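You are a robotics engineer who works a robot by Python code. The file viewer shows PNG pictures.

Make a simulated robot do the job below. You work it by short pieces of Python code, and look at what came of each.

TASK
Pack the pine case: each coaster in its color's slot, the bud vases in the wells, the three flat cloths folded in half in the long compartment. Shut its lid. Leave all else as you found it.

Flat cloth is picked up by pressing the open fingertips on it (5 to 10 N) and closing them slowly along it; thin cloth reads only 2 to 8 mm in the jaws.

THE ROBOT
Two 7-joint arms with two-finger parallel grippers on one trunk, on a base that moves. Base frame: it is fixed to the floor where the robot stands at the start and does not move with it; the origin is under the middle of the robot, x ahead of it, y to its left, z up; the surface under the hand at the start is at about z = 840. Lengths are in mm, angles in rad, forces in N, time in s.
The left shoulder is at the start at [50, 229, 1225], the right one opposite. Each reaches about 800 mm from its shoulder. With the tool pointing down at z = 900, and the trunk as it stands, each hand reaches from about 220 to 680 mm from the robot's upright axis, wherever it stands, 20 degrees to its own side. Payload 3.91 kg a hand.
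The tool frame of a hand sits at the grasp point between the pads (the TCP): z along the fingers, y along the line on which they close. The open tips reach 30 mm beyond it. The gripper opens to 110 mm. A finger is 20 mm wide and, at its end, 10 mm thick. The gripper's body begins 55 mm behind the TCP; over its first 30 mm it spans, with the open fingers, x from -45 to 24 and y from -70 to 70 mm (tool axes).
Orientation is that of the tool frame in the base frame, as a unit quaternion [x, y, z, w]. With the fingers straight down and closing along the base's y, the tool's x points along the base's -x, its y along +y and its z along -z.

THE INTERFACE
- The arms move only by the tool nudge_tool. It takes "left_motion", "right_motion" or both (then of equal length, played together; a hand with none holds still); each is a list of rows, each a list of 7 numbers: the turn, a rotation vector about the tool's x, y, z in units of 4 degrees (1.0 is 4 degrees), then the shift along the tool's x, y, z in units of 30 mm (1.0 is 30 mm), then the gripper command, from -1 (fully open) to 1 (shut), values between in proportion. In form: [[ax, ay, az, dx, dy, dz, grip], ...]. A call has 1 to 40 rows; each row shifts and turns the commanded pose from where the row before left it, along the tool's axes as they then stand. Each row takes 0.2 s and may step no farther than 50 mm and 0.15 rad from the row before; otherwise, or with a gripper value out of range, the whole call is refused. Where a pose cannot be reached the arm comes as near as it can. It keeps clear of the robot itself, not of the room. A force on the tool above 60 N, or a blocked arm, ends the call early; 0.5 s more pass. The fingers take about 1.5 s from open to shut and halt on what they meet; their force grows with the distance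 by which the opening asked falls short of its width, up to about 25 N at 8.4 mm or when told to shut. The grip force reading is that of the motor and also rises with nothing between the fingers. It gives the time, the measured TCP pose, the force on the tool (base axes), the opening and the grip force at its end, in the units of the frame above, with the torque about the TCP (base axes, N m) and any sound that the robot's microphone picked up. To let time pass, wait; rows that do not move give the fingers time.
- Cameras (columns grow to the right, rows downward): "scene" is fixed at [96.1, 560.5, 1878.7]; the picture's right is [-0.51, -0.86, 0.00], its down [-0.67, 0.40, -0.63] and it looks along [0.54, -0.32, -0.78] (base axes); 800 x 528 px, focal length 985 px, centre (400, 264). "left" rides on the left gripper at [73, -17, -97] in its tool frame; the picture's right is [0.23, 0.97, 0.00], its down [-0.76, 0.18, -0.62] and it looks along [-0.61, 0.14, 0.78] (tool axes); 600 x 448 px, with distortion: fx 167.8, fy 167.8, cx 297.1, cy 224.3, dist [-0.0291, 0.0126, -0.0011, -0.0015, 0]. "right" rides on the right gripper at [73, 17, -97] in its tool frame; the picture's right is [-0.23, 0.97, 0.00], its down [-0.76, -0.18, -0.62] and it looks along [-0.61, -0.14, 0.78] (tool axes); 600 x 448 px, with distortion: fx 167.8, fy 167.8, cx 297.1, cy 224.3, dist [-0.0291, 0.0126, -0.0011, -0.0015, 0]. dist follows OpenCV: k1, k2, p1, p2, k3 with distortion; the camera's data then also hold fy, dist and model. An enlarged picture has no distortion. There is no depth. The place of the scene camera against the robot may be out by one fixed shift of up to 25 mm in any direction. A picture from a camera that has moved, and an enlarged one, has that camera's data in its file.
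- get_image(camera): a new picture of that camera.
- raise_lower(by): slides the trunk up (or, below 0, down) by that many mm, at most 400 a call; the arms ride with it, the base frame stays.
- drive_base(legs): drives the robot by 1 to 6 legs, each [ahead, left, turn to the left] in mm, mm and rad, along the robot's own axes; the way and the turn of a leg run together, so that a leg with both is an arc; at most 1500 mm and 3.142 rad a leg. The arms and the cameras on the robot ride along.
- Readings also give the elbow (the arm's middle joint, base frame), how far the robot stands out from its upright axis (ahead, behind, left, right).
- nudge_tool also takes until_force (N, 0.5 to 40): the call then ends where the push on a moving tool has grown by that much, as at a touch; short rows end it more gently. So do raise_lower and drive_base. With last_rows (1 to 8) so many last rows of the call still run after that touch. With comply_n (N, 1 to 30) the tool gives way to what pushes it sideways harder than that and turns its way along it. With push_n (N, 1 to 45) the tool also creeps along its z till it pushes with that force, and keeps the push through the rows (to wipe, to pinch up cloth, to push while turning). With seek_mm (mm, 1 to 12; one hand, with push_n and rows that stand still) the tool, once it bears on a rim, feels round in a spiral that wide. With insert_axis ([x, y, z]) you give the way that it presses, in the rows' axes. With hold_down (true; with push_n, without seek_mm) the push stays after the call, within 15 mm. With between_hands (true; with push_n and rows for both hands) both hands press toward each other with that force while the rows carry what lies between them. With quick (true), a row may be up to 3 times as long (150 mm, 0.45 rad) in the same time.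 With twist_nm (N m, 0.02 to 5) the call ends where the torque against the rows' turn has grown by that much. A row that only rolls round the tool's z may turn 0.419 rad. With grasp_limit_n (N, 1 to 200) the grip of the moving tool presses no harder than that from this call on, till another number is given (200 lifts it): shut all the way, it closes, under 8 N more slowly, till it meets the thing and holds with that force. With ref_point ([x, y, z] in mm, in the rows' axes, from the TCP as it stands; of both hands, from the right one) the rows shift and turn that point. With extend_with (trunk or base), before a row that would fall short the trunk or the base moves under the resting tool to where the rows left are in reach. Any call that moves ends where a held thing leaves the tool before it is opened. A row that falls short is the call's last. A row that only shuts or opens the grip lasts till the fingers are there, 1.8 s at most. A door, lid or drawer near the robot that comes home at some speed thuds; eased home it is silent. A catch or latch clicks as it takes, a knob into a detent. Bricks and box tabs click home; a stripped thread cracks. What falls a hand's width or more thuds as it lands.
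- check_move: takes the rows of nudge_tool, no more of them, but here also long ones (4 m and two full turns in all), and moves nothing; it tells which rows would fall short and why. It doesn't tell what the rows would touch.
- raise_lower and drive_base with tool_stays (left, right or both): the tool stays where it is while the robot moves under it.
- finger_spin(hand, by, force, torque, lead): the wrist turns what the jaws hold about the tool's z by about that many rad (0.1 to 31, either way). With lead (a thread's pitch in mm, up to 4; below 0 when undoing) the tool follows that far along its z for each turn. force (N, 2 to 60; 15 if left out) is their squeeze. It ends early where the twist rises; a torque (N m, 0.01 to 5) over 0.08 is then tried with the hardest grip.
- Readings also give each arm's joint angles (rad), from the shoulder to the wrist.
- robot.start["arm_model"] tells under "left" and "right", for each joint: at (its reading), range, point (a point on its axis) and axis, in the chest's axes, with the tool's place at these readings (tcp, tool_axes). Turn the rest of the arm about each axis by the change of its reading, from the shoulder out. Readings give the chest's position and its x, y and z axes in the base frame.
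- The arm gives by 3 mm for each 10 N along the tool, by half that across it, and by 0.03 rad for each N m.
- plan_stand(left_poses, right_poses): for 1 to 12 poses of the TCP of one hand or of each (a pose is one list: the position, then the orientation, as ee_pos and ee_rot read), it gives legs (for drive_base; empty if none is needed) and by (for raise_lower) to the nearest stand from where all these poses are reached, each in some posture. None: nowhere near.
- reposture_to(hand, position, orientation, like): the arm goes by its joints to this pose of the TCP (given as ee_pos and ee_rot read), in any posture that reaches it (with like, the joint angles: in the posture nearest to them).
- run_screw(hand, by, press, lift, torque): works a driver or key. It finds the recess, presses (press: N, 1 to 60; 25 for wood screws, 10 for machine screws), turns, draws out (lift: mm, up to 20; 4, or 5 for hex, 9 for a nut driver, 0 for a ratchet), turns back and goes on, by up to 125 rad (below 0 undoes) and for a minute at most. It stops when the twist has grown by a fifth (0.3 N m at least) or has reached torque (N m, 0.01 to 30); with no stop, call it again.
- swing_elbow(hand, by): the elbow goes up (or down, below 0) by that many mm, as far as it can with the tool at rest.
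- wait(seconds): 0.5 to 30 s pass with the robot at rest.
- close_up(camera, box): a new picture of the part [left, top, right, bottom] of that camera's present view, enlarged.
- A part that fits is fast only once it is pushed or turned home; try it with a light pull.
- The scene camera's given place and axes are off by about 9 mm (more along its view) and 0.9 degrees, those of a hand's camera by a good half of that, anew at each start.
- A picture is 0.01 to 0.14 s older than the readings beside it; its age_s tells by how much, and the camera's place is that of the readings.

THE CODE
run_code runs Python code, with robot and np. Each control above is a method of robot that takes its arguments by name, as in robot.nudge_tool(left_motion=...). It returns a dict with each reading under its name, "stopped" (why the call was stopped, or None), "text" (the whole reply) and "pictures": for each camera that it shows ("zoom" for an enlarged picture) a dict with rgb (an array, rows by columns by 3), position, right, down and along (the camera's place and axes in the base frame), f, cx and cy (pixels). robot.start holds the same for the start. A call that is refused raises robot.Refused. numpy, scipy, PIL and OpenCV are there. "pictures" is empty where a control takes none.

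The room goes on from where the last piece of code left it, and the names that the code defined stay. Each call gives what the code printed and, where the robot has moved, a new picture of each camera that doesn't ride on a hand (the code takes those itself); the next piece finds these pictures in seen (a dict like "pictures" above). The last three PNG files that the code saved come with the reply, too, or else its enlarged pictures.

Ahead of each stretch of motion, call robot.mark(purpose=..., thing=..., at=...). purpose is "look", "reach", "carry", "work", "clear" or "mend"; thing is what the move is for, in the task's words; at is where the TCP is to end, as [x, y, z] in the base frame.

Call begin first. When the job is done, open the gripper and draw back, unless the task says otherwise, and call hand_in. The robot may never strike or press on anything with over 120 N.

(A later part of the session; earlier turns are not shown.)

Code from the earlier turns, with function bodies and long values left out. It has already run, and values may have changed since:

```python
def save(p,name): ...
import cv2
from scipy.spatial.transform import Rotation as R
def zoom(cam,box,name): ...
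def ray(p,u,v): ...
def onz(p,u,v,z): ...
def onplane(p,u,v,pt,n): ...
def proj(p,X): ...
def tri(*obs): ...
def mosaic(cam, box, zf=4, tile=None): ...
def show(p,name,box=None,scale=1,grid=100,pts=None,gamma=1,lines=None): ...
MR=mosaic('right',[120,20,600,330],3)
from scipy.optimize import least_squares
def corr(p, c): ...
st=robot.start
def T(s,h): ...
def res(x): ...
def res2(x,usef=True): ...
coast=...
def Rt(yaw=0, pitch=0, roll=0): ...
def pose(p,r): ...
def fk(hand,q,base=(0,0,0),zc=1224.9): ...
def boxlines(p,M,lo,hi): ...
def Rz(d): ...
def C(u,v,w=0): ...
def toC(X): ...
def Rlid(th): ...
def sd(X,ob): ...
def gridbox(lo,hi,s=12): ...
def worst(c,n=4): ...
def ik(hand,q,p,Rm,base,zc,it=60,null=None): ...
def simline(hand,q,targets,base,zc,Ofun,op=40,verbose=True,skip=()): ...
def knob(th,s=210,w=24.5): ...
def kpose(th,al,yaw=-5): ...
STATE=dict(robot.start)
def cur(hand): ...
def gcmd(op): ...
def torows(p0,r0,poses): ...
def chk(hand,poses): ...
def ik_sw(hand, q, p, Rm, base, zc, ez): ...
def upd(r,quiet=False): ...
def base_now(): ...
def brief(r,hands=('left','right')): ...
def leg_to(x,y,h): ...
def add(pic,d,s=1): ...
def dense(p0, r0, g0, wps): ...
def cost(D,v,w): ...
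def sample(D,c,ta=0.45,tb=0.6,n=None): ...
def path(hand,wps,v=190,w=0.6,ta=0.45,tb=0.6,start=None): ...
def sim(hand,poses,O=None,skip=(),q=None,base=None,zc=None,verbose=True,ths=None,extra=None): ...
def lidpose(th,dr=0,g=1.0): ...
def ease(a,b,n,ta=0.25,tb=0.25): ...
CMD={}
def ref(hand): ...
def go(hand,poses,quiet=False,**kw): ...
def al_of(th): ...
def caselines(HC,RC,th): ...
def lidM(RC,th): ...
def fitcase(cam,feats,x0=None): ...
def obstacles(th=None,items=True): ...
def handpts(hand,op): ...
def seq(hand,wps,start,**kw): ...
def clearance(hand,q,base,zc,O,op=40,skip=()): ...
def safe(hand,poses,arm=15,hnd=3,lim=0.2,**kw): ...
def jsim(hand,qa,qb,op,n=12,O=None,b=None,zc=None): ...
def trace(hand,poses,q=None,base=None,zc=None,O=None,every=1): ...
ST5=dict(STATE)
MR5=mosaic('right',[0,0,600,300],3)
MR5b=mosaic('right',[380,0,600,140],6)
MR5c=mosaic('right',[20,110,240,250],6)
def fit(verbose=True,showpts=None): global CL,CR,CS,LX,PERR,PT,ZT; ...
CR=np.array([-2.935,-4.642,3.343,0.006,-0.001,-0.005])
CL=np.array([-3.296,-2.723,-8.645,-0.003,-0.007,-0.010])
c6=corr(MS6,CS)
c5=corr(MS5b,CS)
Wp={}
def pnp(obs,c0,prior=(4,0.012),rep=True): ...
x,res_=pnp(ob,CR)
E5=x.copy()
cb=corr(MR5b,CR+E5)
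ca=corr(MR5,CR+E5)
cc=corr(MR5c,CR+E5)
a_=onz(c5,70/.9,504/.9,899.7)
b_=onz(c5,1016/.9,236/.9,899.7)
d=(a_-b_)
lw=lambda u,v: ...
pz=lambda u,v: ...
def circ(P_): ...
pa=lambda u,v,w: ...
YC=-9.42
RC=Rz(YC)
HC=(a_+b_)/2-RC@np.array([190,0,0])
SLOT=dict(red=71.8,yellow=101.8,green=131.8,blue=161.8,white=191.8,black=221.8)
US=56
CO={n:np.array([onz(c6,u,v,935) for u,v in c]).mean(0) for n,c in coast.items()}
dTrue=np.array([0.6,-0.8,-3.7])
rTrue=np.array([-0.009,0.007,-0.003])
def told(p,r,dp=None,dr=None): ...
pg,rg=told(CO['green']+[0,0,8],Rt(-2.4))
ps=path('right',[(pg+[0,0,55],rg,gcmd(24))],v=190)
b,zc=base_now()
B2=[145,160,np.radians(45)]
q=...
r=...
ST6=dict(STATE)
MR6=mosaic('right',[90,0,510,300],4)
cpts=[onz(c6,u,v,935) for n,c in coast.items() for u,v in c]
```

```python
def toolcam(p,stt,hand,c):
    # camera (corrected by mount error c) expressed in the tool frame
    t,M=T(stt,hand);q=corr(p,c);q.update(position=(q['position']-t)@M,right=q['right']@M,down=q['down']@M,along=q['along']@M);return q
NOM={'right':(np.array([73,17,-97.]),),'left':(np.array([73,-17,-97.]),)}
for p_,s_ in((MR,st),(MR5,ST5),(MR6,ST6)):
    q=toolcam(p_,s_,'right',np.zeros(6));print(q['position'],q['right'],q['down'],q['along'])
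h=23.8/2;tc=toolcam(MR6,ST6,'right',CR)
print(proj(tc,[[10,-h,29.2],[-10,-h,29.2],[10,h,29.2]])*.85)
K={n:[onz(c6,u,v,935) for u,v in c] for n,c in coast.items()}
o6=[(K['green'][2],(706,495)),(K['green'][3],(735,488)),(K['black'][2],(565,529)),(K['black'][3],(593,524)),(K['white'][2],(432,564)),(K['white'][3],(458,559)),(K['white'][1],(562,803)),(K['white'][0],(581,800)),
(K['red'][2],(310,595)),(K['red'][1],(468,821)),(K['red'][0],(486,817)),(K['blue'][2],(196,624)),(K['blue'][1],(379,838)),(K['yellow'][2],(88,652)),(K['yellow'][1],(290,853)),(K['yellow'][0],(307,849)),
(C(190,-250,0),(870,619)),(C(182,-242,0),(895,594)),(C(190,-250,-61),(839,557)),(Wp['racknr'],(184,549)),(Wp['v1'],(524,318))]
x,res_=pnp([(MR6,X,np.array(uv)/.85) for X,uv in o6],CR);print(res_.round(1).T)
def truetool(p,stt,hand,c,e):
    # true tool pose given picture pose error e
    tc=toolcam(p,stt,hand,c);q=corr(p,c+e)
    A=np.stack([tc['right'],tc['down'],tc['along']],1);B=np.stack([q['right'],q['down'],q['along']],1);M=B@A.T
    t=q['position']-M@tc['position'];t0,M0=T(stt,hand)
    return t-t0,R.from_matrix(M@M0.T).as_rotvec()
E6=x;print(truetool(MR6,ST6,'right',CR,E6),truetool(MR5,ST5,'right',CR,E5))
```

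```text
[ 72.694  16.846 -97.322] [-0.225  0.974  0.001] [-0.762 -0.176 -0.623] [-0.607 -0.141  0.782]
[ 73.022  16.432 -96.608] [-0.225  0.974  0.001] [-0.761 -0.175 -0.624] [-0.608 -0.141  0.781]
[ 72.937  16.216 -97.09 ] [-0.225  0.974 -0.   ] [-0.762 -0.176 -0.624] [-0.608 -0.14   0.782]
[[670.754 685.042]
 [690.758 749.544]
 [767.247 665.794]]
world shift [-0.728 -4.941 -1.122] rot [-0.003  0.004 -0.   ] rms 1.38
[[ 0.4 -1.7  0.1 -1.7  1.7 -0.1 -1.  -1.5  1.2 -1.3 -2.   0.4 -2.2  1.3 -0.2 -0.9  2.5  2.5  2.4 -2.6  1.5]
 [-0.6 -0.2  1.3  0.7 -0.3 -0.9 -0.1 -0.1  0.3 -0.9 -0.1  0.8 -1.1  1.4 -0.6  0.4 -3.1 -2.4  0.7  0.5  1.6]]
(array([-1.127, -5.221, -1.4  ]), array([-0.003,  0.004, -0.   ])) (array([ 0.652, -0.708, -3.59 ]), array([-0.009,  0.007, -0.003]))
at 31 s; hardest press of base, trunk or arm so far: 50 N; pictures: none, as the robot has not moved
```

```python
eR=truetool(MR6,ST6,'right',CR,E6)
pg,rg=told(CO['green']+[0,0,8],Rt(-2.4),*eR)
ps=path('right',[(pg+[0,0,32],rg,gcmd(22),10),(pg,rg,gcmd(20))],v=90,ta=0.3,tb=0.4)
safe('right',ps)
r=go('right',ps)
r=go('right',[(pg,rg,1.0)])
G1=dict(STATE)
Mg1=mosaic('right',[220,60,380,300],6);show(Mg1,'a.png',scale=0.8,gamma=0.7)
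```

```text
sim 5 rows q [ 1.45  1.8  -1.78  1.4   1.66 -1.25  0.41] elb [ 520. -223. 1227.] err 0.0 lim 0.6 [('finger-caseF', 22), ('finger-caseR', 22), ('body-backwall', 68), ('wrist-backwall', 70), ('finger-table', 76)]
t 32.2 stopped None base [144.2, 158.8, 0.78] chest [143.8, 158.4, 1224.9]
  right [794.5, -139.7, 944.2] [0.023, 1.0, 0.001, 0.003] F [-0.1, -0.1, 0.3] T [0.0, -0.01, 0.0] op 20.9 gf 0.0 q [1.435, 1.798, -1.772, 1.398, 1.662, -1.243, 0.408] elb [520.1, -222.8, 1228.0]
  extra {"right joints allow a turn about the tool's z of": [2.618, -3.316], 'hardest press of base, trunk or arm so far': '50 N', 'stops so far': 1}
  off aim [ 0.2 -0.  -0.2] [-0.05 -0.1  -0.26]
t 33.0 stopped None base [144.2, 158.8, 0.78] chest [143.9, 158.4, 1224.9]
  right [794.5, -139.6, 944.2] [0.018, 1.0, 0.002, 0.003] F [-0.1, 0.2, 0.5] T [0.0, -0.02, 0.0] op 7.6 gf 25.5 q [1.433, 1.798, -1.772, 1.398, 1.663, -1.243, 0.4] elb [520.1, -222.8, 1228.0]
  extra {'left_mean force': [0.07, 0.13, 0.09], 'right_mean force': [-0.14, 0.13, 0.49], "right joints allow a turn about the tool's z of": [2.618, -3.316], 'hardest press of base, trunk or arm so far': '50 N', 'stops so far': 1}
  off aim [ 0.2  0.1 -0.2] [ 0.07 -0.11  0.31]
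at 33 s; hardest press of base, trunk or arm so far: 50 N; pictures: scene, a.png
```

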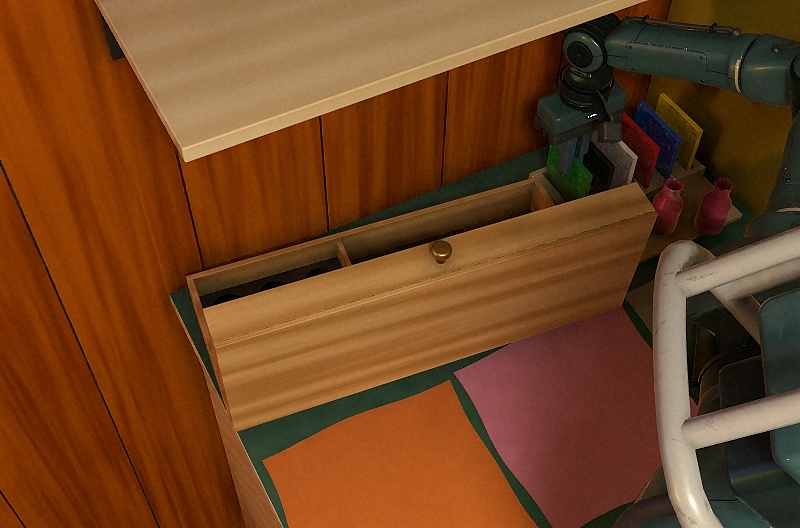

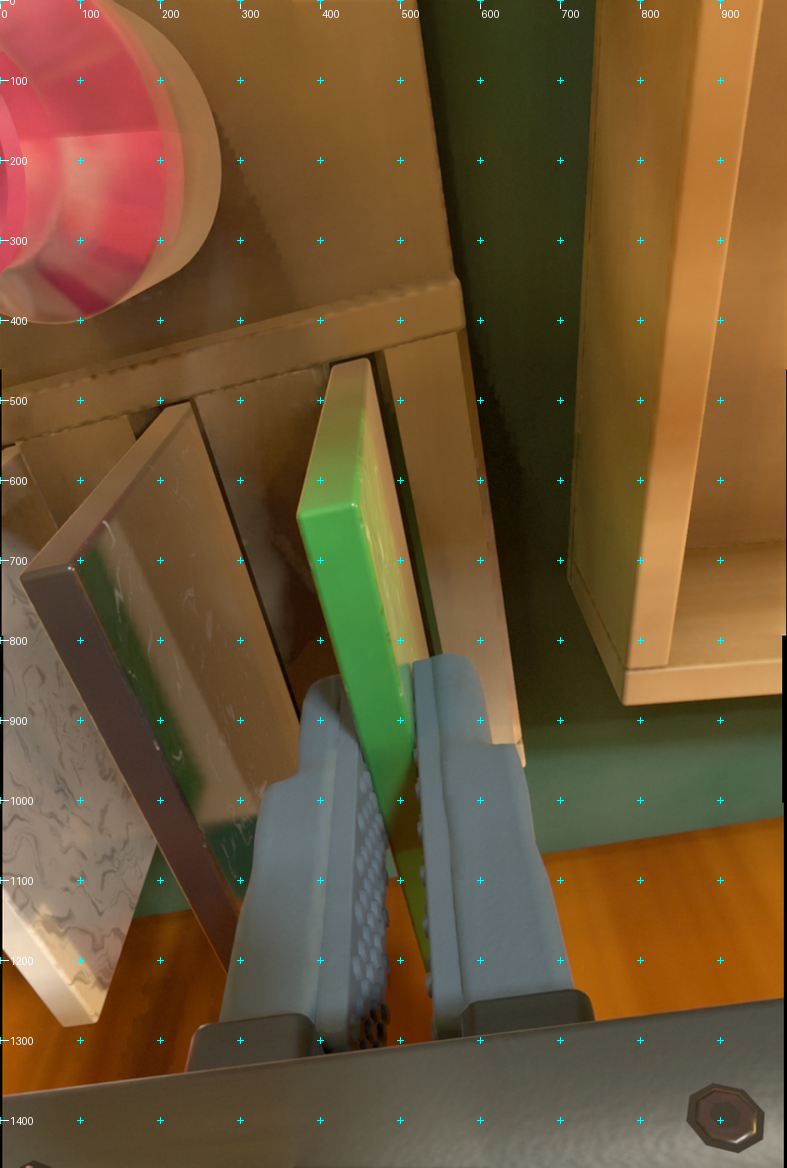

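```python
def Cz(u,v,z):
    p=C(u,v,0);p[2]=z;return p
YP=YC+180
def carry_wps(pg,rg,v,eP,zc_=1030,zh=978,du=7):
    ph,rh=told(Cz(US+du,v,zh),Rt(YP),*eP)
    up=lambda z:np.array([ph[0],ph[1],z])
    return [(pg+[0,0,45],rg,None,15),(np.array([pg[0]-3,pg[1]+28,1025]),Rt(8),None,30),(Cz(100,-120,zc_+5),Rt(85),None,90),(Cz(US+du+4,v-35,zc_+3)-[eP[0][0],eP[0][1],0],Rt(YP-8),None,25),(up(zh+28),rh,None,14),(ph,rh,None)]
eP=(np.array([0,-2.,-3]),np.zeros(3))
ps=path('right',carry_wps(pg,rg,SLOT['green'],eP),v=220,w=0.68)
q=trace('right',ps,every=3)
safe('right',ps)
```

```text
0 [ 794. -140.  955.] [ 517. -225. 1228.] [ 1.44  1.81 -1.74  1.41  1.65 -1.28  0.4 ] [('finger-caseF', 36), ('finger-caseR', 36), ('body-backwall', 68)]
3 [ 788. -103. 1025.] [ 515. -226. 1230.] [ 1.49  1.82 -1.55  1.53  1.59 -1.52  0.28] [('fore-shelf', 70), ('body-backwall', 70), ('wrist-backwall', 77)]
6 [ 774.  -58. 1029.] [ 522. -221. 1229.] [ 1.5   1.79 -1.53  1.65  1.58 -1.53  0.03] [('fore-shelf', 70), ('cam-lidF', 72), ('cam-lidR', 72)]
9 [ 760.  -15. 1031.] [ 534. -212. 1228.] [ 1.5   1.74 -1.52  1.75  1.58 -1.55 -0.22] [('fore-shelf', 69), ('elbow-shelf', 74), ('wrist-shelf', 74)]
12 [ 748.   34. 1034.] [ 554. -195. 1226.] [ 1.51  1.66 -1.52  1.81  1.57 -1.56 -0.46] [('body-lidF', 66), ('elbow-shelf', 66), ('fore-shelf', 69)]
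15 [ 744.   93. 1034.] [ 584. -162. 1224.] [ 1.51  1.51 -1.51  1.81  1.57 -1.57 -0.71] [('body-lidF', 47), ('elbow-shelf', 60), ('fore-shelf', 69)]
18 [ 744.  155. 1034.] [ 614. -116. 1221.] [ 1.52  1.34 -1.51  1.75  1.56 -1.58 -0.99] [('body-lidF', 41), ('body-knob', 57), ('elbow-shelf', 60)]
21 [ 745.  218. 1033.] [ 637.  -62. 1219.] [ 1.52  1.15 -1.51  1.64  1.55 -1.59 -1.31] [('body-lidF', 36), ('body-knob', 58), ('elbow-shelf', 63)]
24 [ 747.  291. 1010.] [ 650.    6. 1209.] [ 1.49  0.92 -1.53  1.45  1.53 -1.54 -1.64] [('body-lidF', 32), ('elbow-lidF', 64), ('finger-lidF', 69)]
26 [747. 297. 981.] [ 650.   14. 1199.] [ 1.44  0.9  -1.55  1.42  1.5  -1.48 -1.67] [('body-lidF', 32), ('fore-knob', 53), ('elbow-lidF', 53)]
sim 27 rows q [ 1.44  0.9  -1.55  1.42  1.5  -1.48 -1.67] elb [ 650.   14. 1199.] err 0.0 lim 0.42 [('body-lidF', 32), ('finger-caseF', 36), ('finger-caseR', 36), ('fore-knob', 53), ('elbow-lidF', 53)]
at 33 s; hardest press of base, trunk or arm so far: 50 N; pictures: scene
```

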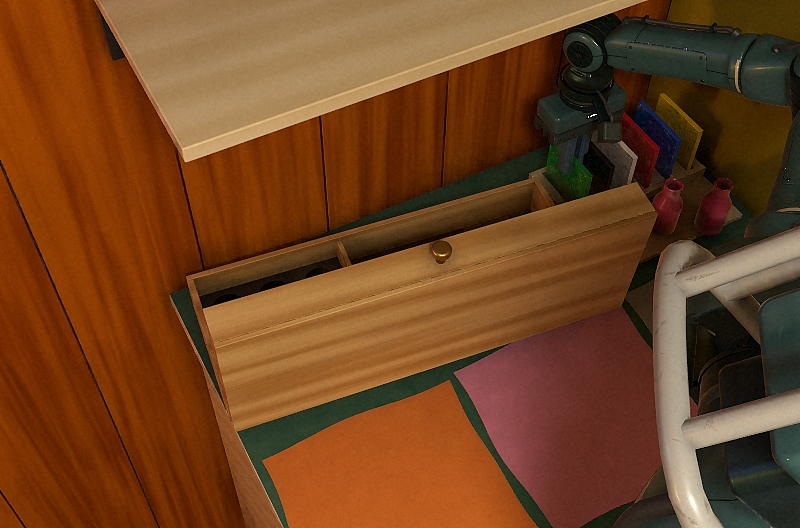

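```python
LOAD={'right':None,'left':None};ITEMS={}
for n in CO: ITEMS['c_'+n]=(CO[n],Rz(-2.4),[-45,-3.7,-90],[45,3.7,0])
VA={k:onz(c6,*uv,930) for k,uv in dict(v1=(657,667),v2=(923,630),v3=(1222,627)).items()};print(VA)
for n in VA: ITEMS[n]=(VA[n],np.eye(3),[-19,-19,-85],[19,19,-22]);ITEMS[n+'n']=(VA[n],np.eye(3),[-13,-13,-22],[13,13,0])
ITEMS['rack']=(np.array([789.6,-240.6,845]),Rz(-2.4),[-55,-118,-6],[55,118,18])
ITEMS['ribs']=(HC,RC,[8,51,-55],[182,242,-35])
_clear0=clearance
def clearance(hand,q,base,zc,O,op=40,skip=()):
    O={**O,**ITEMS};out=_clear0(hand,q,base,zc,O,op,skip)
    if LOAD[hand] is not None:
        t,Ro,_,_=fk(hand,q,base,zc);X=LOAD[hand]@Ro.T+t
        for n,ob in O.items():
            if ('load',n) not in skip: out[('load',n)]=float(sd(X,ob).min())
    return out
COAST=gridbox([-45,-3.7,8],[45,3.7,98],9)
ITEMS.pop('c_green');LOAD['right']=COAST
q=trace('right',ps[:6]);
safe('right',ps,skip={('load','rack'),('load','table')})
robot.mark(purpose='carry',thing='green coaster',at=Cz(US,SLOT['green'],943).round().tolist())
r=go('right',ps)
H1=dict(STATE);Mh1=mosaic('right',[130,20,470,300],5);show(Mh1,'a.png',scale=0.85,gamma=0.55)
```

```text
{'v1': array([ 704.019, -175.933,  930.   ]), 'v2': array([ 682.809, -235.275,  930.   ]), 'v3': array([ 649.52 , -294.509,  930.   ])}
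0 [ 794. -140.  955.] [ 517. -225. 1228.] [ 1.44  1.81 -1.74  1.41  1.65 -1.28  0.4 ] [('load-rack', -6), ('load-table', 18), ('finger-c_black', 25)]
1 [ 794. -139.  984.] [ 512. -228. 1230.] [ 1.46  1.83 -1.66  1.43  1.63 -1.37  0.41] [('load-rack', 22), ('load-v1', 31), ('load-caseF', 31)]
2 [ 792. -120. 1013.] [ 512. -228. 1230.] [ 1.48  1.83 -1.58  1.48  1.6  -1.48  0.35] [('load-caseF', 19), ('load-caseR', 19), ('load-v1', 38)]
3 [ 788. -103. 1025.] [ 515. -226. 1230.] [ 1.49  1.82 -1.55  1.53  1.59 -1.52  0.28] [('load-caseR', 26), ('load-caseF', 26), ('load-v1', 50)]
4 [ 783.  -87. 1027.] [ 517. -225. 1230.] [ 1.49  1.81 -1.54  1.58  1.59 -1.53  0.2 ] [('load-caseF', 28), ('load-caseR', 28), ('load-v1', 58)]
5 [ 779.  -72. 1028.] [ 519. -223. 1229.] [ 1.5   1.8  -1.54  1.62  1.59 -1.53  0.12] [('load-caseF', 29), ('load-caseR', 29), ('load-v1', 66)]
sim 27 rows q [ 1.44  0.9  -1.55  1.42  1.5  -1.48 -1.67] elb [ 650.   14. 1199.] err 0.0 lim 0.42 [('load-caseN', 9), ('load-ribs', 18), ('load-lidN', 19), ('load-caseF', 19), ('load-caseR', 19)]
t 38.8 stopped None base [144.2, 158.8, 0.78] chest [144.0, 158.5, 1224.8]
  right [746.4, 297.1, 981.0] [0.997, -0.08, -0.001, -0.004] F [-0.5, 0.1, -0.9] T [-0.01, -0.06, 0.01] op 7.6 gf 24.5 q [1.45, 0.901, -1.557, 1.426, 1.51, -1.473, -1.672] elb [649.0, 12.0, 1200.1]
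  extra {"right joints allow a turn about the tool's z of": [4.712, -1.222], 'hardest press of base, trunk or arm so far': '50 N', 'stops so far': 1}
  off aim [-0.7  0.2  0. ] [0.47 0.08 0.24]
at 39 s; hardest press of base, trunk or arm so far: 50 N; pictures: scene, a.png
```

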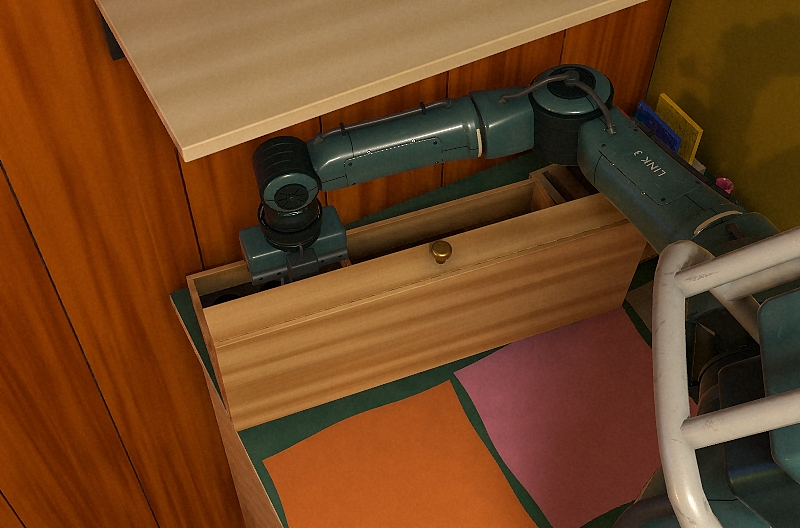

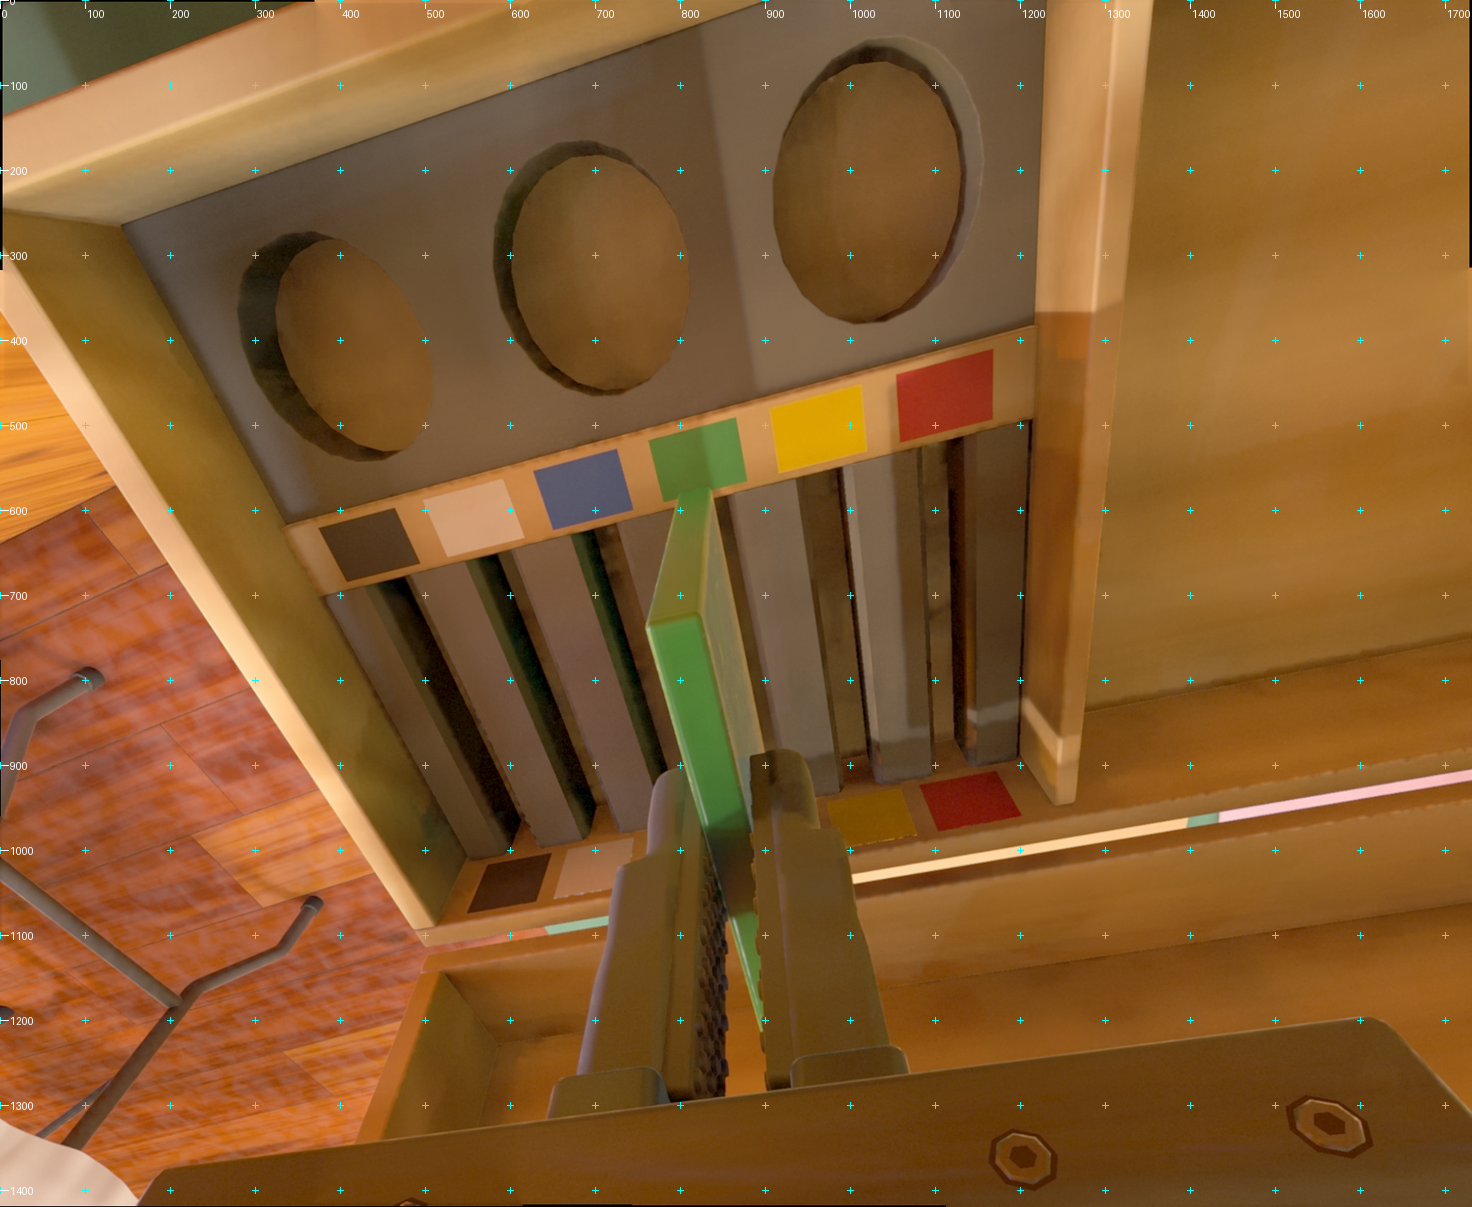

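```python
lab={'black':[(319,527),(395,508),(420,563),(347,582)],'white':[(423,500),(502,479),(524,537),(448,557)],'blue':[(533,471),(617,449),(633,509),(554,530)],
'green':[(648,441),(736,418),(747,480),(664,501)],'yellow':[(769,408),(861,384),(867,450),(779,473)],'red':[(896,375),(993,349),(993,418),(900,442)]}
lab5={'yellow':[(406,489),(282,522),(312,426),(444,393)],'green':[(580,447),(451,479),(491,379),(628,344)],'blue':[(760,402),(626,436),(678,331),(821,294)],'white':[(947,356),(808,391),(873,281),(1021,242)],'black':[(1142,306),(998,343),(1073,229),(1228,188)]}
order=['red','yellow','green','blue','white','black']
def geo(g):
    v0,pit,hw,u0,u1,wr,un,vd,wd=g
    Lb={n:[(u1,v0+pit*i+hw,wr),(u1,v0+pit*i-hw,wr),(u0,v0+pit*i-hw,wr),(u0,v0+pit*i+hw,wr)] for i,n in enumerate(order)}
    o1=[(X,uv) for n in lab for X,uv in zip(Lb[n],lab[n])]+[((182,242,-38.6),(121,226)),((un,242,0),(435,927)),((un,vd,wd),(1056,804)),((un,vd-6,wd),(1075,802)),((un,242,wr),(469,859)),((un,vd,wr),(1019,755))]
    o2=[(X,uv) for n in lab5 for X,uv in zip(Lb[n],lab5[n])]+[((182,242,0),(1046,755)),((190,250,0),(1053,789)),((182,242,-38.6),(894,684))]
    return o1,o2
def f(x):
    o1,o2=geo(x[12:]);c1=corr(Mh1,CR+x[:6]);c2=corr(MR5b,CR+E5+x[6:12])
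    return np.concatenate([(proj(c1,[C(*X) for X,_ in o1])*.85-[uv for _,uv in o1]).ravel()/1.2,(proj(c2,[C(*X) for X,_ in o2])*1.1-[uv for _,uv in o2]).ravel()/2,x[:3]/5,x[3:6]/.012,x[6:9]/1.5,x[9:12]/.004,[(x[18]-8)/1,(x[19]-51)/1]])
s=least_squares(f,np.r_[np.zeros(12),71.8,30,10.5,105,121,-35,8.5,51,-6.5],x_scale='jac',loss='soft_l1',f_scale=2);print(s.cost,s.x[12:],s.x[6:12]);print(s.fun[:60].round(1))
EH=s.x[:6];print(truetool(Mh1,H1,'right',CR,EH))
ch=corr(Mh1,CR+EH);wr=s.x[17]
pz=lambda u,v,w=wr:toC(onz(ch,u/.85,v/.85,899.7+w)).round(1)[:2]
print('mouth far',[pz(*a) for a in[(361,586),(408,575),(465,560),(513,549),(572,535),(617,523),(730,494),(795,478),(843,466),(916,447),(963,436)]])
print('mouth near',[pz(*a) for a in[(498,855),(541,847),(578,840),(620,832),(838,793),(880,785),(928,776),(972,767)]])
print('strip',pz(285,524),pz(324,597),pz(1036,325),pz(1034,418))
for P_ in([(237,315),(265,250),(310,232),(380,262),(425,340),(430,410),(375,461),(300,430),(255,370)],[(493,260),(520,180),(580,141),(650,180),(688,270),(672,360),(610,396),(535,360)],[(772,200),(800,90),(885,35),(960,80),(984,170),(950,270),(870,324),(795,285)]):
    print(circ([pz(*a,-38.6) for a in P_]))
# coaster in tool frame
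tc=toolcam(Mh1,H1,'right',CR)
for uv in[(646,626),(701,615),(680,495),(711,489),(762,1032)]: print(uv,[onplane(tc,uv[0]/.85,uv[1]/.85,[0,y,0],[0,1,0]).round(1) for y in(-3.6,3.6)],onplane(tc,uv[0]/.85,uv[1]/.85,[45,0,0],[1,0,0]).round(1))
```

```text
18.496807471255146 [ 71.192  30.068  11.033 105.695 119.655 -35.141   9.821  50.19   -5.547] [-1.016 -0.25  -1.097 -0.002 -0.     0.   ]
[-1.   0.9 -0.4 -0.3  0.2  0.3 -0.4  0.  -0.   0.1  1.  -0.2  0.5 -0.  -0.3 -0.5 -0.  -0.1  0.  -0.4  0.6  0.4 -0.7 -0.2  0.2 -0.7  0.3 -1.   0.6  0.5 -0.4
  0.7  0.   0.1  0.4 -0.4  0.1  0.4 -0.1 -0.2 -0.2 -0.5 -0.1 -0.4 -0.7  0.7 -0.2  0.1  0.4  0.5  1.4 -0.8 -1.8  1.2  0.4 -0.4 -1.5  0.5  1.1  0.1]
(array([ 1.748, -0.113, -5.042]), array([-0.006,  0.008, -0.   ]))
mouth far [array([103.9, 229.2]), array([103.7, 215.2]), array([103.8, 198.3]), array([103.6, 184.6]), array([103.4, 168. ]), array([103.6, 155.6]), array([103.7, 125.3]), array([103.6, 108.5]), array([103.6,  96.4]), array([103.8,  78.4]), array([103.6,  67.1])]
mouth near [array([  9.3, 230.4]), array([  9.3, 214.1]), array([  9.3, 200.3]), array([  9.3, 184.9]), array([  8.5, 109. ]), array([ 8.5, 95.1]), array([ 8.5, 79.4]), array([ 8.8, 65.3])]
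strip [122.4 240.4] [103.5 240.8] [121.9  50.7] [103.7  50.3]
(array([151.7, 208.5]), np.float64(42.8))
(array([151.2, 146. ]), np.float64(42.9))
(array([151.8,  83.6]), np.float64(43.8))
(646, 626) [array([44.4, -3.6, 10.6]), array([ 56.8,   3.6, -29.7])] [45.  -3.2  8.6]
(701, 615) [array([19. , -3.6, 91.9]), array([41.3,  3.6, 19.9])] [45.   4.8  7.8]
(680, 495) [array([ 43.5,  -3.6, 112.3]), array([56.2,  3.6, 32.4])] [ 45.   -2.7 102.8]
(711, 489) [array([ 17.2,  -3.6, 272.3]), array([ 40.2,   3.6, 130. ])] [ 45.    5.1 100.2]
(762, 1032) [array([-43.8,  -3.6,   7.4]), array([  2.9,   3.6, -31.7])] [ 45.   10.1 -66.9]
at 39 s; hardest press of base, trunk or arm so far: 50 N; pictures: none, as the robot has not moved
```

```python
SLOT={n:71.7+30.0*i for i,n in enumerate(order)};US=56.3
def place_pose(v,eP,zb,off=(0.4,0.8,97),yaw=0):
    r=Rt(YP+yaw);p=Cz(US,v,zb)-r.apply(off);return told(p,r,*eP)
# rotation error is taken against the commanded pose
def err_vs_cmd(pic,stt,hand,c,e):
    dp,dr=truetool(pic,stt,hand,c,e);t0,M0=T(stt,hand);pc,rc=ref(hand)
    return t0+dp-pc,(R.from_rotvec(dr)*R.from_matrix(M0)*rc.inv()).as_rotvec()
eP=truetool(Mh1,H1,'right',CR,EH)
print('now bottom at',toC(cur('right')[0]+eP[0]+(R.from_rotvec(eP[1])*cur('right')[1]).apply([0.4,0.8,97])),err_vs_cmd(Mh1,H1,'right',CR,EH))
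p1,r1=place_pose(SLOT['green'],eP,872);p2,_=place_pose(SLOT['green'],eP,841)
ps=path('right',[(p1,r1,None,3),(p2,r1,None)],v=40,ta=0.2,tb=0.2,start=(*ref('right'),1.0))
r=go('right',ps,until_force=4)
p_,r_=cur('right');print('bottom at',toC(p_+eP[0]+(R.from_rotvec(eP[1])*r_).apply([0.4,0.8,97])))
z=robot.close_up(camera='right',box=[200,90,400,240])['pictures']['zoom'];show(z,'a.png',scale=1.8,gamma=0.6,grid=0)
```

```text
now bottom at [ 63.156 133.363 -20.743] (array([ 1.006,  0.126, -5.042]), array([0.003, 0.009, 0.004]))
t 41.0 stopped None base [144.2, 158.8, 0.78] chest [143.8, 158.4, 1224.9]
  right [737.5, 297.5, 944.4] [0.997, -0.081, 0.003, -0.003] F [0.7, 0.7, 1.7] T [-0.01, -0.02, -0.03] op 7.6 gf 24.9 q [1.381, 0.892, -1.571, 1.438, 1.466, -1.401, -1.642] elb [648.0, 13.0, 1185.1]
  extra {"right joints allow a turn about the tool's z of": [4.538, -1.222], 'hardest press of base, trunk or arm so far': '50 N', 'stops so far': 1}
  off aim [-1.   0.7  1.4] [-0.01  0.06  0.1 ]
bottom at [ 55.099 132.171 -57.342]
at 41 s; hardest press of base, trunk or arm so far: 50 N; pictures: scene, a.png
```

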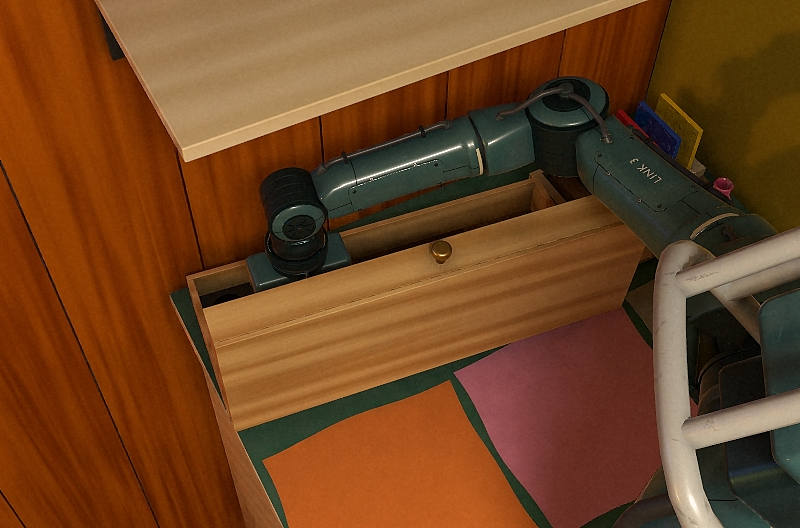

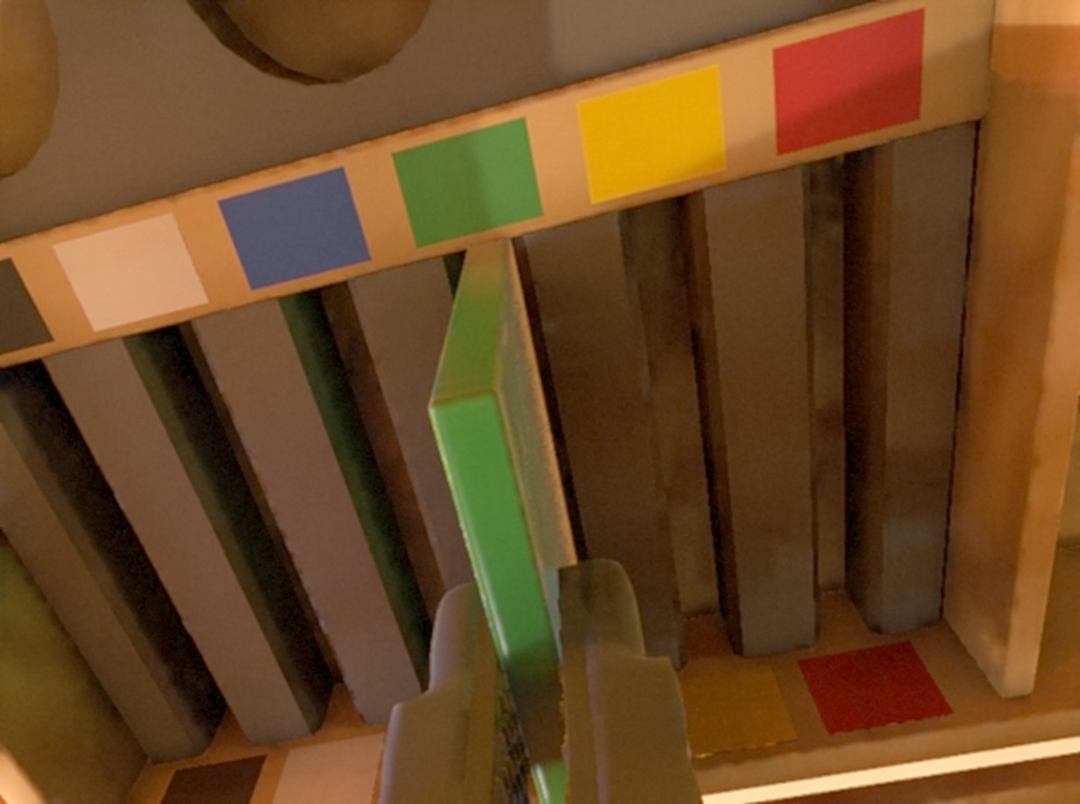

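```python
def placed(n): ITEMS['c_'+n]=(Cz(US,SLOT[n],935),RC,[-45,-3.8,-90],[45,3.8,0])
placed('green');LOAD['right']=None
def release(op=19):
    p,r=ref('right');return go('right',[(p,r,gcmd(op))],quiet=True)
def back_wps(p,r,pg,rg,op=21):
    return [(p+[0,0,42],r,None,12),(Cz(US+18,toC(p)[1]-45,1005),Rt(YP-10),None,25),(Cz(100,-120,1005),Rt(80),gcmd(op),90),(pg+[0,14,52],Rt(4),None,16),(pg+[0,0,30],rg,None,8),(pg,rg,None)]
name='black'
pg,rg=told(CO[name]+[0,0,8],Rt(-2.4),*eR)
p_,r_=ref('right')
ps=path('right',back_wps(p_,r_,pg,rg),v=220,w=0.68,start=(p_,r_,gcmd(19)))
safe('right',ps,hnd=2)
robot.mark(purpose='clear',thing='green coaster',at=(p_+[0,0,42]).round().tolist())
release()
robot.mark(purpose='reach',thing=name+' coaster',at=pg.round().tolist())
r=go('right',ps)
def lookgrip(fn='a.png'):
    z=robot.close_up(camera='right',box=[230,110,370,290])['pictures']['zoom'];c=corr(z,CR+E6)
    show(c,fn,scale=2,gamma=0.6,grid=50,pts=K[name]);return z
zg=lookgrip()
```

```text
sim 27 rows q [ 1.39  1.83 -1.76  1.32  1.71 -1.23  0.29] elb [ 512. -228. 1232.] err 0.0 lim 0.48 [('finger-c_black', 1), ('finger-c_green', 4), ('finger-c_white', 14), ('body-lidF', 24), ('fore-knob', 37)]
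Traceback (most recent call last):
  File "code54", line 12, in <module>
    safe('right',ps,hnd=2)
    ~~~~^^^^^^^^^^^^^^^^^^
  File "code38", line 15, in safe
    assert a>=arm and h>=hnd and E<2,('unsafe',a,h,E)
           ^^^^^^^^^^^^^^^^^^^^^^^^^
AssertionError: ('unsafe', 37.329526762674256, 1.4440884560796015, np.float64(0.010082733201974845))
at 41 s; hardest press of base, trunk or arm so far: 50 N; pictures: none, as the robot has not moved
```

```python
def ERRF(hand,t):
    if hand!='right': return np.zeros(3)
    s=np.clip((t[1]+145)/442,-0.3,1.2);return eR[0]*(1-s)+eP[0]*s
def clearance(hand,q,base,zc,O,op=40,skip=()):
    O={**O,**ITEMS};t,Ro,pts,axs=fk(hand,q,base,zc);e=ERRF(hand,t);t=t+e;pts=pts+e;out={}
    parts={k:(v@Ro.T+t,0) for k,v in handpts(hand,op).items()}
    parts['upper']=(np.linspace(pts[1],pts[3],12),48);parts['elbow']=(pts[3][None],58);parts['fore']=(np.linspace(pts[3],pts[5],14),np.linspace(48,36,14));parts['wrist']=(pts[5][None],44)
    if LOAD[hand] is not None: parts['load']=(LOAD[hand]@Ro.T+t,0)
    for k,(X,r) in parts.items():
        for n,ob in O.items():
            if (k,n) not in skip: out[(k,n)]=float((sd(X,ob)-r).min())
    return out
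def lookgrip(fn='a.png'):
    z=robot.close_up(camera='right',box=[230,110,370,290])['pictures']['zoom'];c=corr(z,CR+E6)
    show(c,fn,scale=2,gamma=0.6,grid=50,pts=K[name]);return z
safe('right',ps,hnd=2)
robot.mark(purpose='clear',thing='green coaster',at=(p_+[0,0,42]).round().tolist())
release()
robot.mark(purpose='reach',thing=name+' coaster',at=pg.round().tolist())
r=go('right',ps)
zg=lookgrip()
```

```text
sim 27 rows q [ 1.39  1.83 -1.76  1.32  1.71 -1.23  0.29] elb [ 512. -228. 1232.] err 0.0 lim 0.48 [('finger-c_green', 4), ('finger-c_black', 6), ('finger-c_white', 8), ('body-lidF', 25), ('fore-knob', 35)]
t 47.3 stopped None base [144.2, 158.8, 0.78] chest [143.7, 158.2, 1225.6]
  right [793.4, -177.3, 944.9] [0.022, 1.0, 0.003, 0.002] F [-0.5, -0.1, -0.4] T [0.01, -0.08, 0.0] op 19.4 gf 0.0 q [1.412, 1.827, -1.775, 1.319, 1.709, -1.23, 0.288] elb [512.0, -227.9, 1230.9]
  extra {"right joints allow a turn about the tool's z of": [2.618, -3.142], 'hardest press of base, trunk or arm so far': '50 N', 'stops so far': 1}
  off aim [0.5 0.8 0.5] [ 0.18  0.01 -0.14]
at 47 s; hardest press of base, trunk or arm so far: 50 N; pictures: scene, a.png
```

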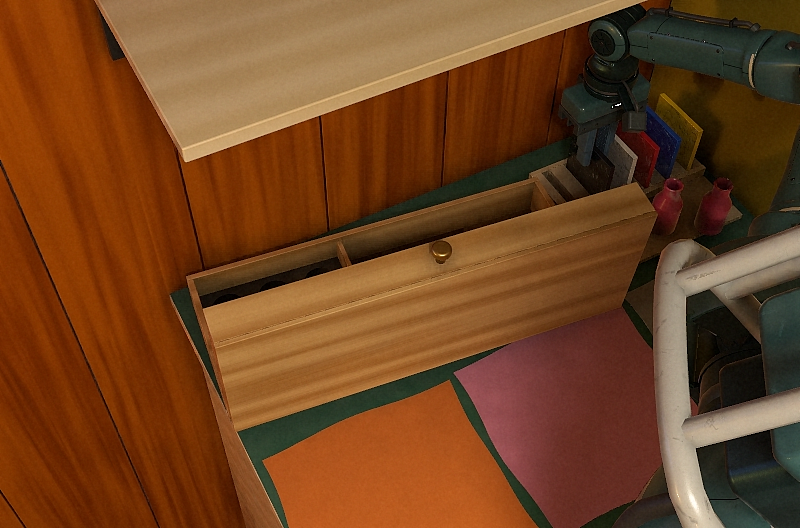

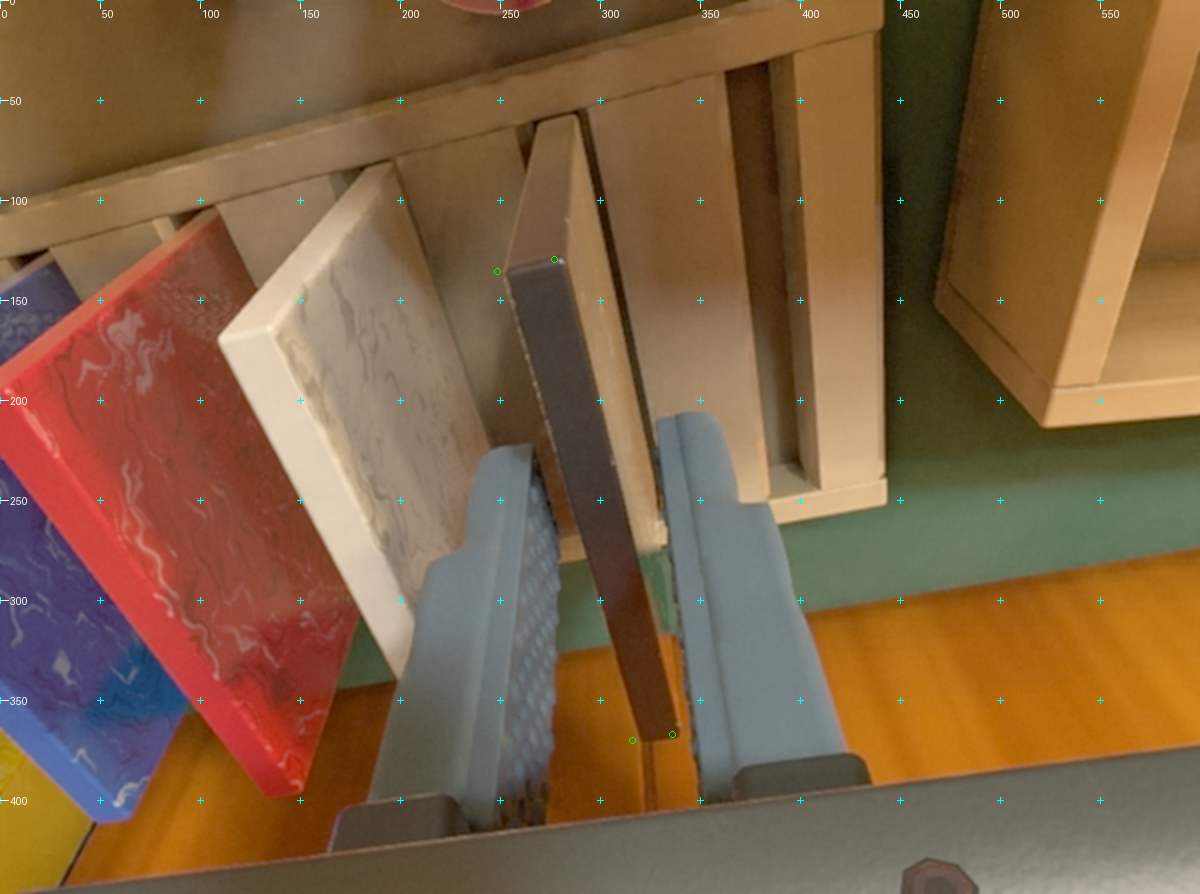

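```python
def carry_wps(pg,rg,v,eP,zt,zh=974,du=5):
    ph,rh=told(Cz(US+du,v,zh)-Rt(YP).apply([0.4,0.8,0]),Rt(YP),*eP)
    up=lambda z:np.array([ph[0],ph[1],z])
    y1=pg[1]+32 if pg[1]>-200 else pg[1]+50
    return [(pg+[0,0,48],rg,None,15),(np.array([pg[0]-3,y1,1025]),Rt(6),None,30),(Cz(100,-130,1035),Rt(80),None,90),(Cz(US+du+4,v-30,zt)-[eP[0][0],eP[0][1],0],Rt(YP-6),None,20),(up(zt-8),rh,None,10),(ph,rh,None)]
def pick_and_carry(name,zt):
    pg,rg=ref('right');ITEMS.pop('c_'+name,None);LOAD['right']=COAST
    ps=path('right',carry_wps(pg,rg,SLOT[name],eP,zt),v=230,w=0.7,start=(pg,rg,1.0))
    safe('right',ps,hnd=5,skip={('load','rack'),('load','table')})
    r=go('right',[(pg,rg,1.0)],quiet=True);print('grip',r['right_opening'],r['right_wrist_force'])
    assert 6<r['right_opening']<9
    robot.mark(purpose='carry',thing=name+' coaster',at=Cz(US,SLOT[name],943).round().tolist())
    return go('right',ps)
def case_edges():
    E=[]
    for i in range(6):
        v=71.2+30.07*i;c=[(119.65,v+11.03),(119.65,v-11.03),(105.7,v-11.03),(105.7,v+11.03)]
        E+=[((*c[j],-35.1),(*c[(j+1)%4],-35.1)) for j in range(4)]
    E+=[((182,240,-38.6),(182,52,-38.6)),((103.6,240.6,-35.1),(103.6,51,-35.1)),((122.2,240.6,-35.1),(122.2,51,-35.1))]
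    for v in(83.5,146,208.5):
        a=np.linspace(0,2*np.pi,13);E+=[((151.6+21.5*np.cos(a[j]),v+21.5*np.sin(a[j]),-38.6),(151.6+21.5*np.cos(a[j+1]),v+21.5*np.sin(a[j+1]),-38.6)) for j in range(12)]
    E+=[((9.3,250,0),(150,250,0)),((9.8,44.2,-5.5),(150,44.2,-5.5))]
    return [(C(*a),C(*b)) for a,b in E]
from scipy.ndimage import map_coordinates,gaussian_filter
def edgefit(p,c0,edges,mask=None,search=(14,7,3),prior=(3,0.008),step=3.0):
    im=gaussian_filter(np.sqrt(p['rgb'].astype(np.float32)),(1.2,1.2,0));x=np.zeros(6)
    X=[];Dd=[]
    for a,b in edges:
        n=max(2,int(np.linalg.norm(b-a)/step))
        for s in(np.arange(n)+.5)/n: X.append(a+(b-a)*(0.1+0.8*s));Dd.append((b-a)/np.linalg.norm(b-a))
    X=np.array(X);Dd=np.array(Dd);H_,W_=im.shape[:2]
    for sr in search:
        c=corr(p,c0+x);uv=proj(c,X);t=proj(c,X+Dd)-uv;t/=np.linalg.norm(t,axis=1)[:,None];nn=np.c_[-t[:,1],t[:,0]]
        ok=(uv[:,0]>20)&(uv[:,0]<W_-20)&(uv[:,1]>20)&(uv[:,1]<H_-20)
        if mask is not None: ok[ok]&=~mask[uv[ok,1].astype(int),uv[ok,0].astype(int)]
        ss=np.arange(-sr,sr+.01,.5);Pq=uv[ok,None]+ss[None,:,None]*nn[ok,None]-0.5
        prof=np.stack([map_coordinates(im[...,k],[Pq[...,1],Pq[...,0]],order=1) for k in range(3)],-1)
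        g=np.linalg.norm(np.gradient(prof,axis=1),axis=-1);k=g.argmax(1);good=(k>0)&(k<len(ss)-1)&(g.max(1)>0.06)
        tg=(uv[ok]+ss[k][:,None]*nn[ok])[good];Xg=X[ok][good];ng=nn[ok][good]
        f=lambda y:np.r_[((proj(corr(p,c0+y),Xg)-tg)*ng).sum(1)/2.5,y[:3]/prior[0],y[3:]/prior[1]]
        s=least_squares(f,x,loss='cauchy',f_scale=0.8,x_scale=[1,1,1,.003,.003,.003]);x=s.x
    e=s.fun[:-6]*2.5;print('edgefit n',len(e),'median px',np.median(np.abs(e)).round(2));return x
def hand_mask(p,stt,hand,extra=(),op=8,boxesT=()):
    m=np.zeros(p['rgb'].shape[:2],np.uint8);tc=toolcam(p,stt,hand,CR if hand=='right' else CL);import itertools
    for lo,hi in [([-12,-op/2-18,-55],[12,op/2+18,32])]+list(boxesT):
        cv2.fillConvexPoly(m,cv2.convexHull(proj(tc,np.array(list(itertools.product(*zip(lo,hi))),float)).astype(np.int32)),1)
    for cam,(o,M,lo,hi) in extra:
        cv2.fillConvexPoly(m,cv2.convexHull(proj(cam,np.array(list(itertools.product(*zip(lo,hi))),float)@M.T+o).astype(np.int32)),1)
    return cv2.dilate(m,np.ones((17,17),np.uint8))>0
def look_case(boxesT,fn='a.png',op=8,box=[130,20,470,300]):
    global EH,eP
    stt=dict(STATE);p=mosaic('right',box,5);c=corr(p,CR+EH)
    m=hand_mask(p,stt,'right',[(c,ITEMS[k]) for k in ITEMS if k[:2] in('c_','v1','v2','v3') and toC(ITEMS[k][0])[1]>40],op,boxesT)
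    EH=EH+edgefit(p,CR+EH,case_edges(),m);eP=truetool(p,stt,'right',CR,EH);print('tool err',eP)
    return p,stt
r=pick_and_carry('black',1050)
def show_hover(p,stt,off=(0.4,0.8,97)):
    t,M=T(stt,'right');tt=t+eP[0];MM=R.from_rotvec(eP[1]).as_matrix()@M
    o=np.array(off);ln=[np.array(e) for e in case_edges()]+boxlines(tt,MM,o+[-45,-3.8,-90],o+[45,3.8,0])
    show(corr(p,CR+EH),'a.png',[250,250,1450,1300],scale=1.1,gamma=0.55,lines=ln);print('bottom at',toC(tt+MM@o))
Mh,Hs=look_case([([-46,-5,6],[46,6,99])]);show_hover(Mh,Hs)
```

```text
sim 27 rows q [ 1.44  0.59 -1.51  1.04  1.47 -1.5  -1.74] elb [ 639.  108. 1190.] err 0.0 lim 0.37 [('load-c_green', 8), ('load-caseN', 8), ('load-ribs', 10), ('load-caseL', 15), ('load-lidN', 18)]
grip 7.6 [-0.5, 0.0, -0.3]
t 54.0 stopped None base [144.2, 158.8, 0.78] chest [144.0, 158.2, 1225.1]
  right [758.1, 385.2, 979.3] [0.997, -0.083, 0.003, -0.005] F [0.2, -0.2, -0.9] T [0.03, 0.04, 0.01] op 7.6 gf 24.9 q [1.433, 0.59, -1.499, 1.047, 1.471, -1.497, -1.74] elb [639.0, 106.9, 1190.1]
  extra {"right joints allow a turn about the tool's z of": [4.712, -1.222], 'hardest press of base, trunk or arm so far': '50 N', 'stops so far': 1}
  off aim [-0.1  0.4  0.3] [ 0.22  0.04 -0.12]
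edgefit n 294 median px 0.65
tool err (array([ 2.373, -0.442, -6.92 ]), array([-0.008,  0.012, -0.   ]))
bottom at [ 61.331 221.888 -24.321]
at 54 s; hardest press of base, trunk or arm so far: 50 N; pictures: scene, a.png
```

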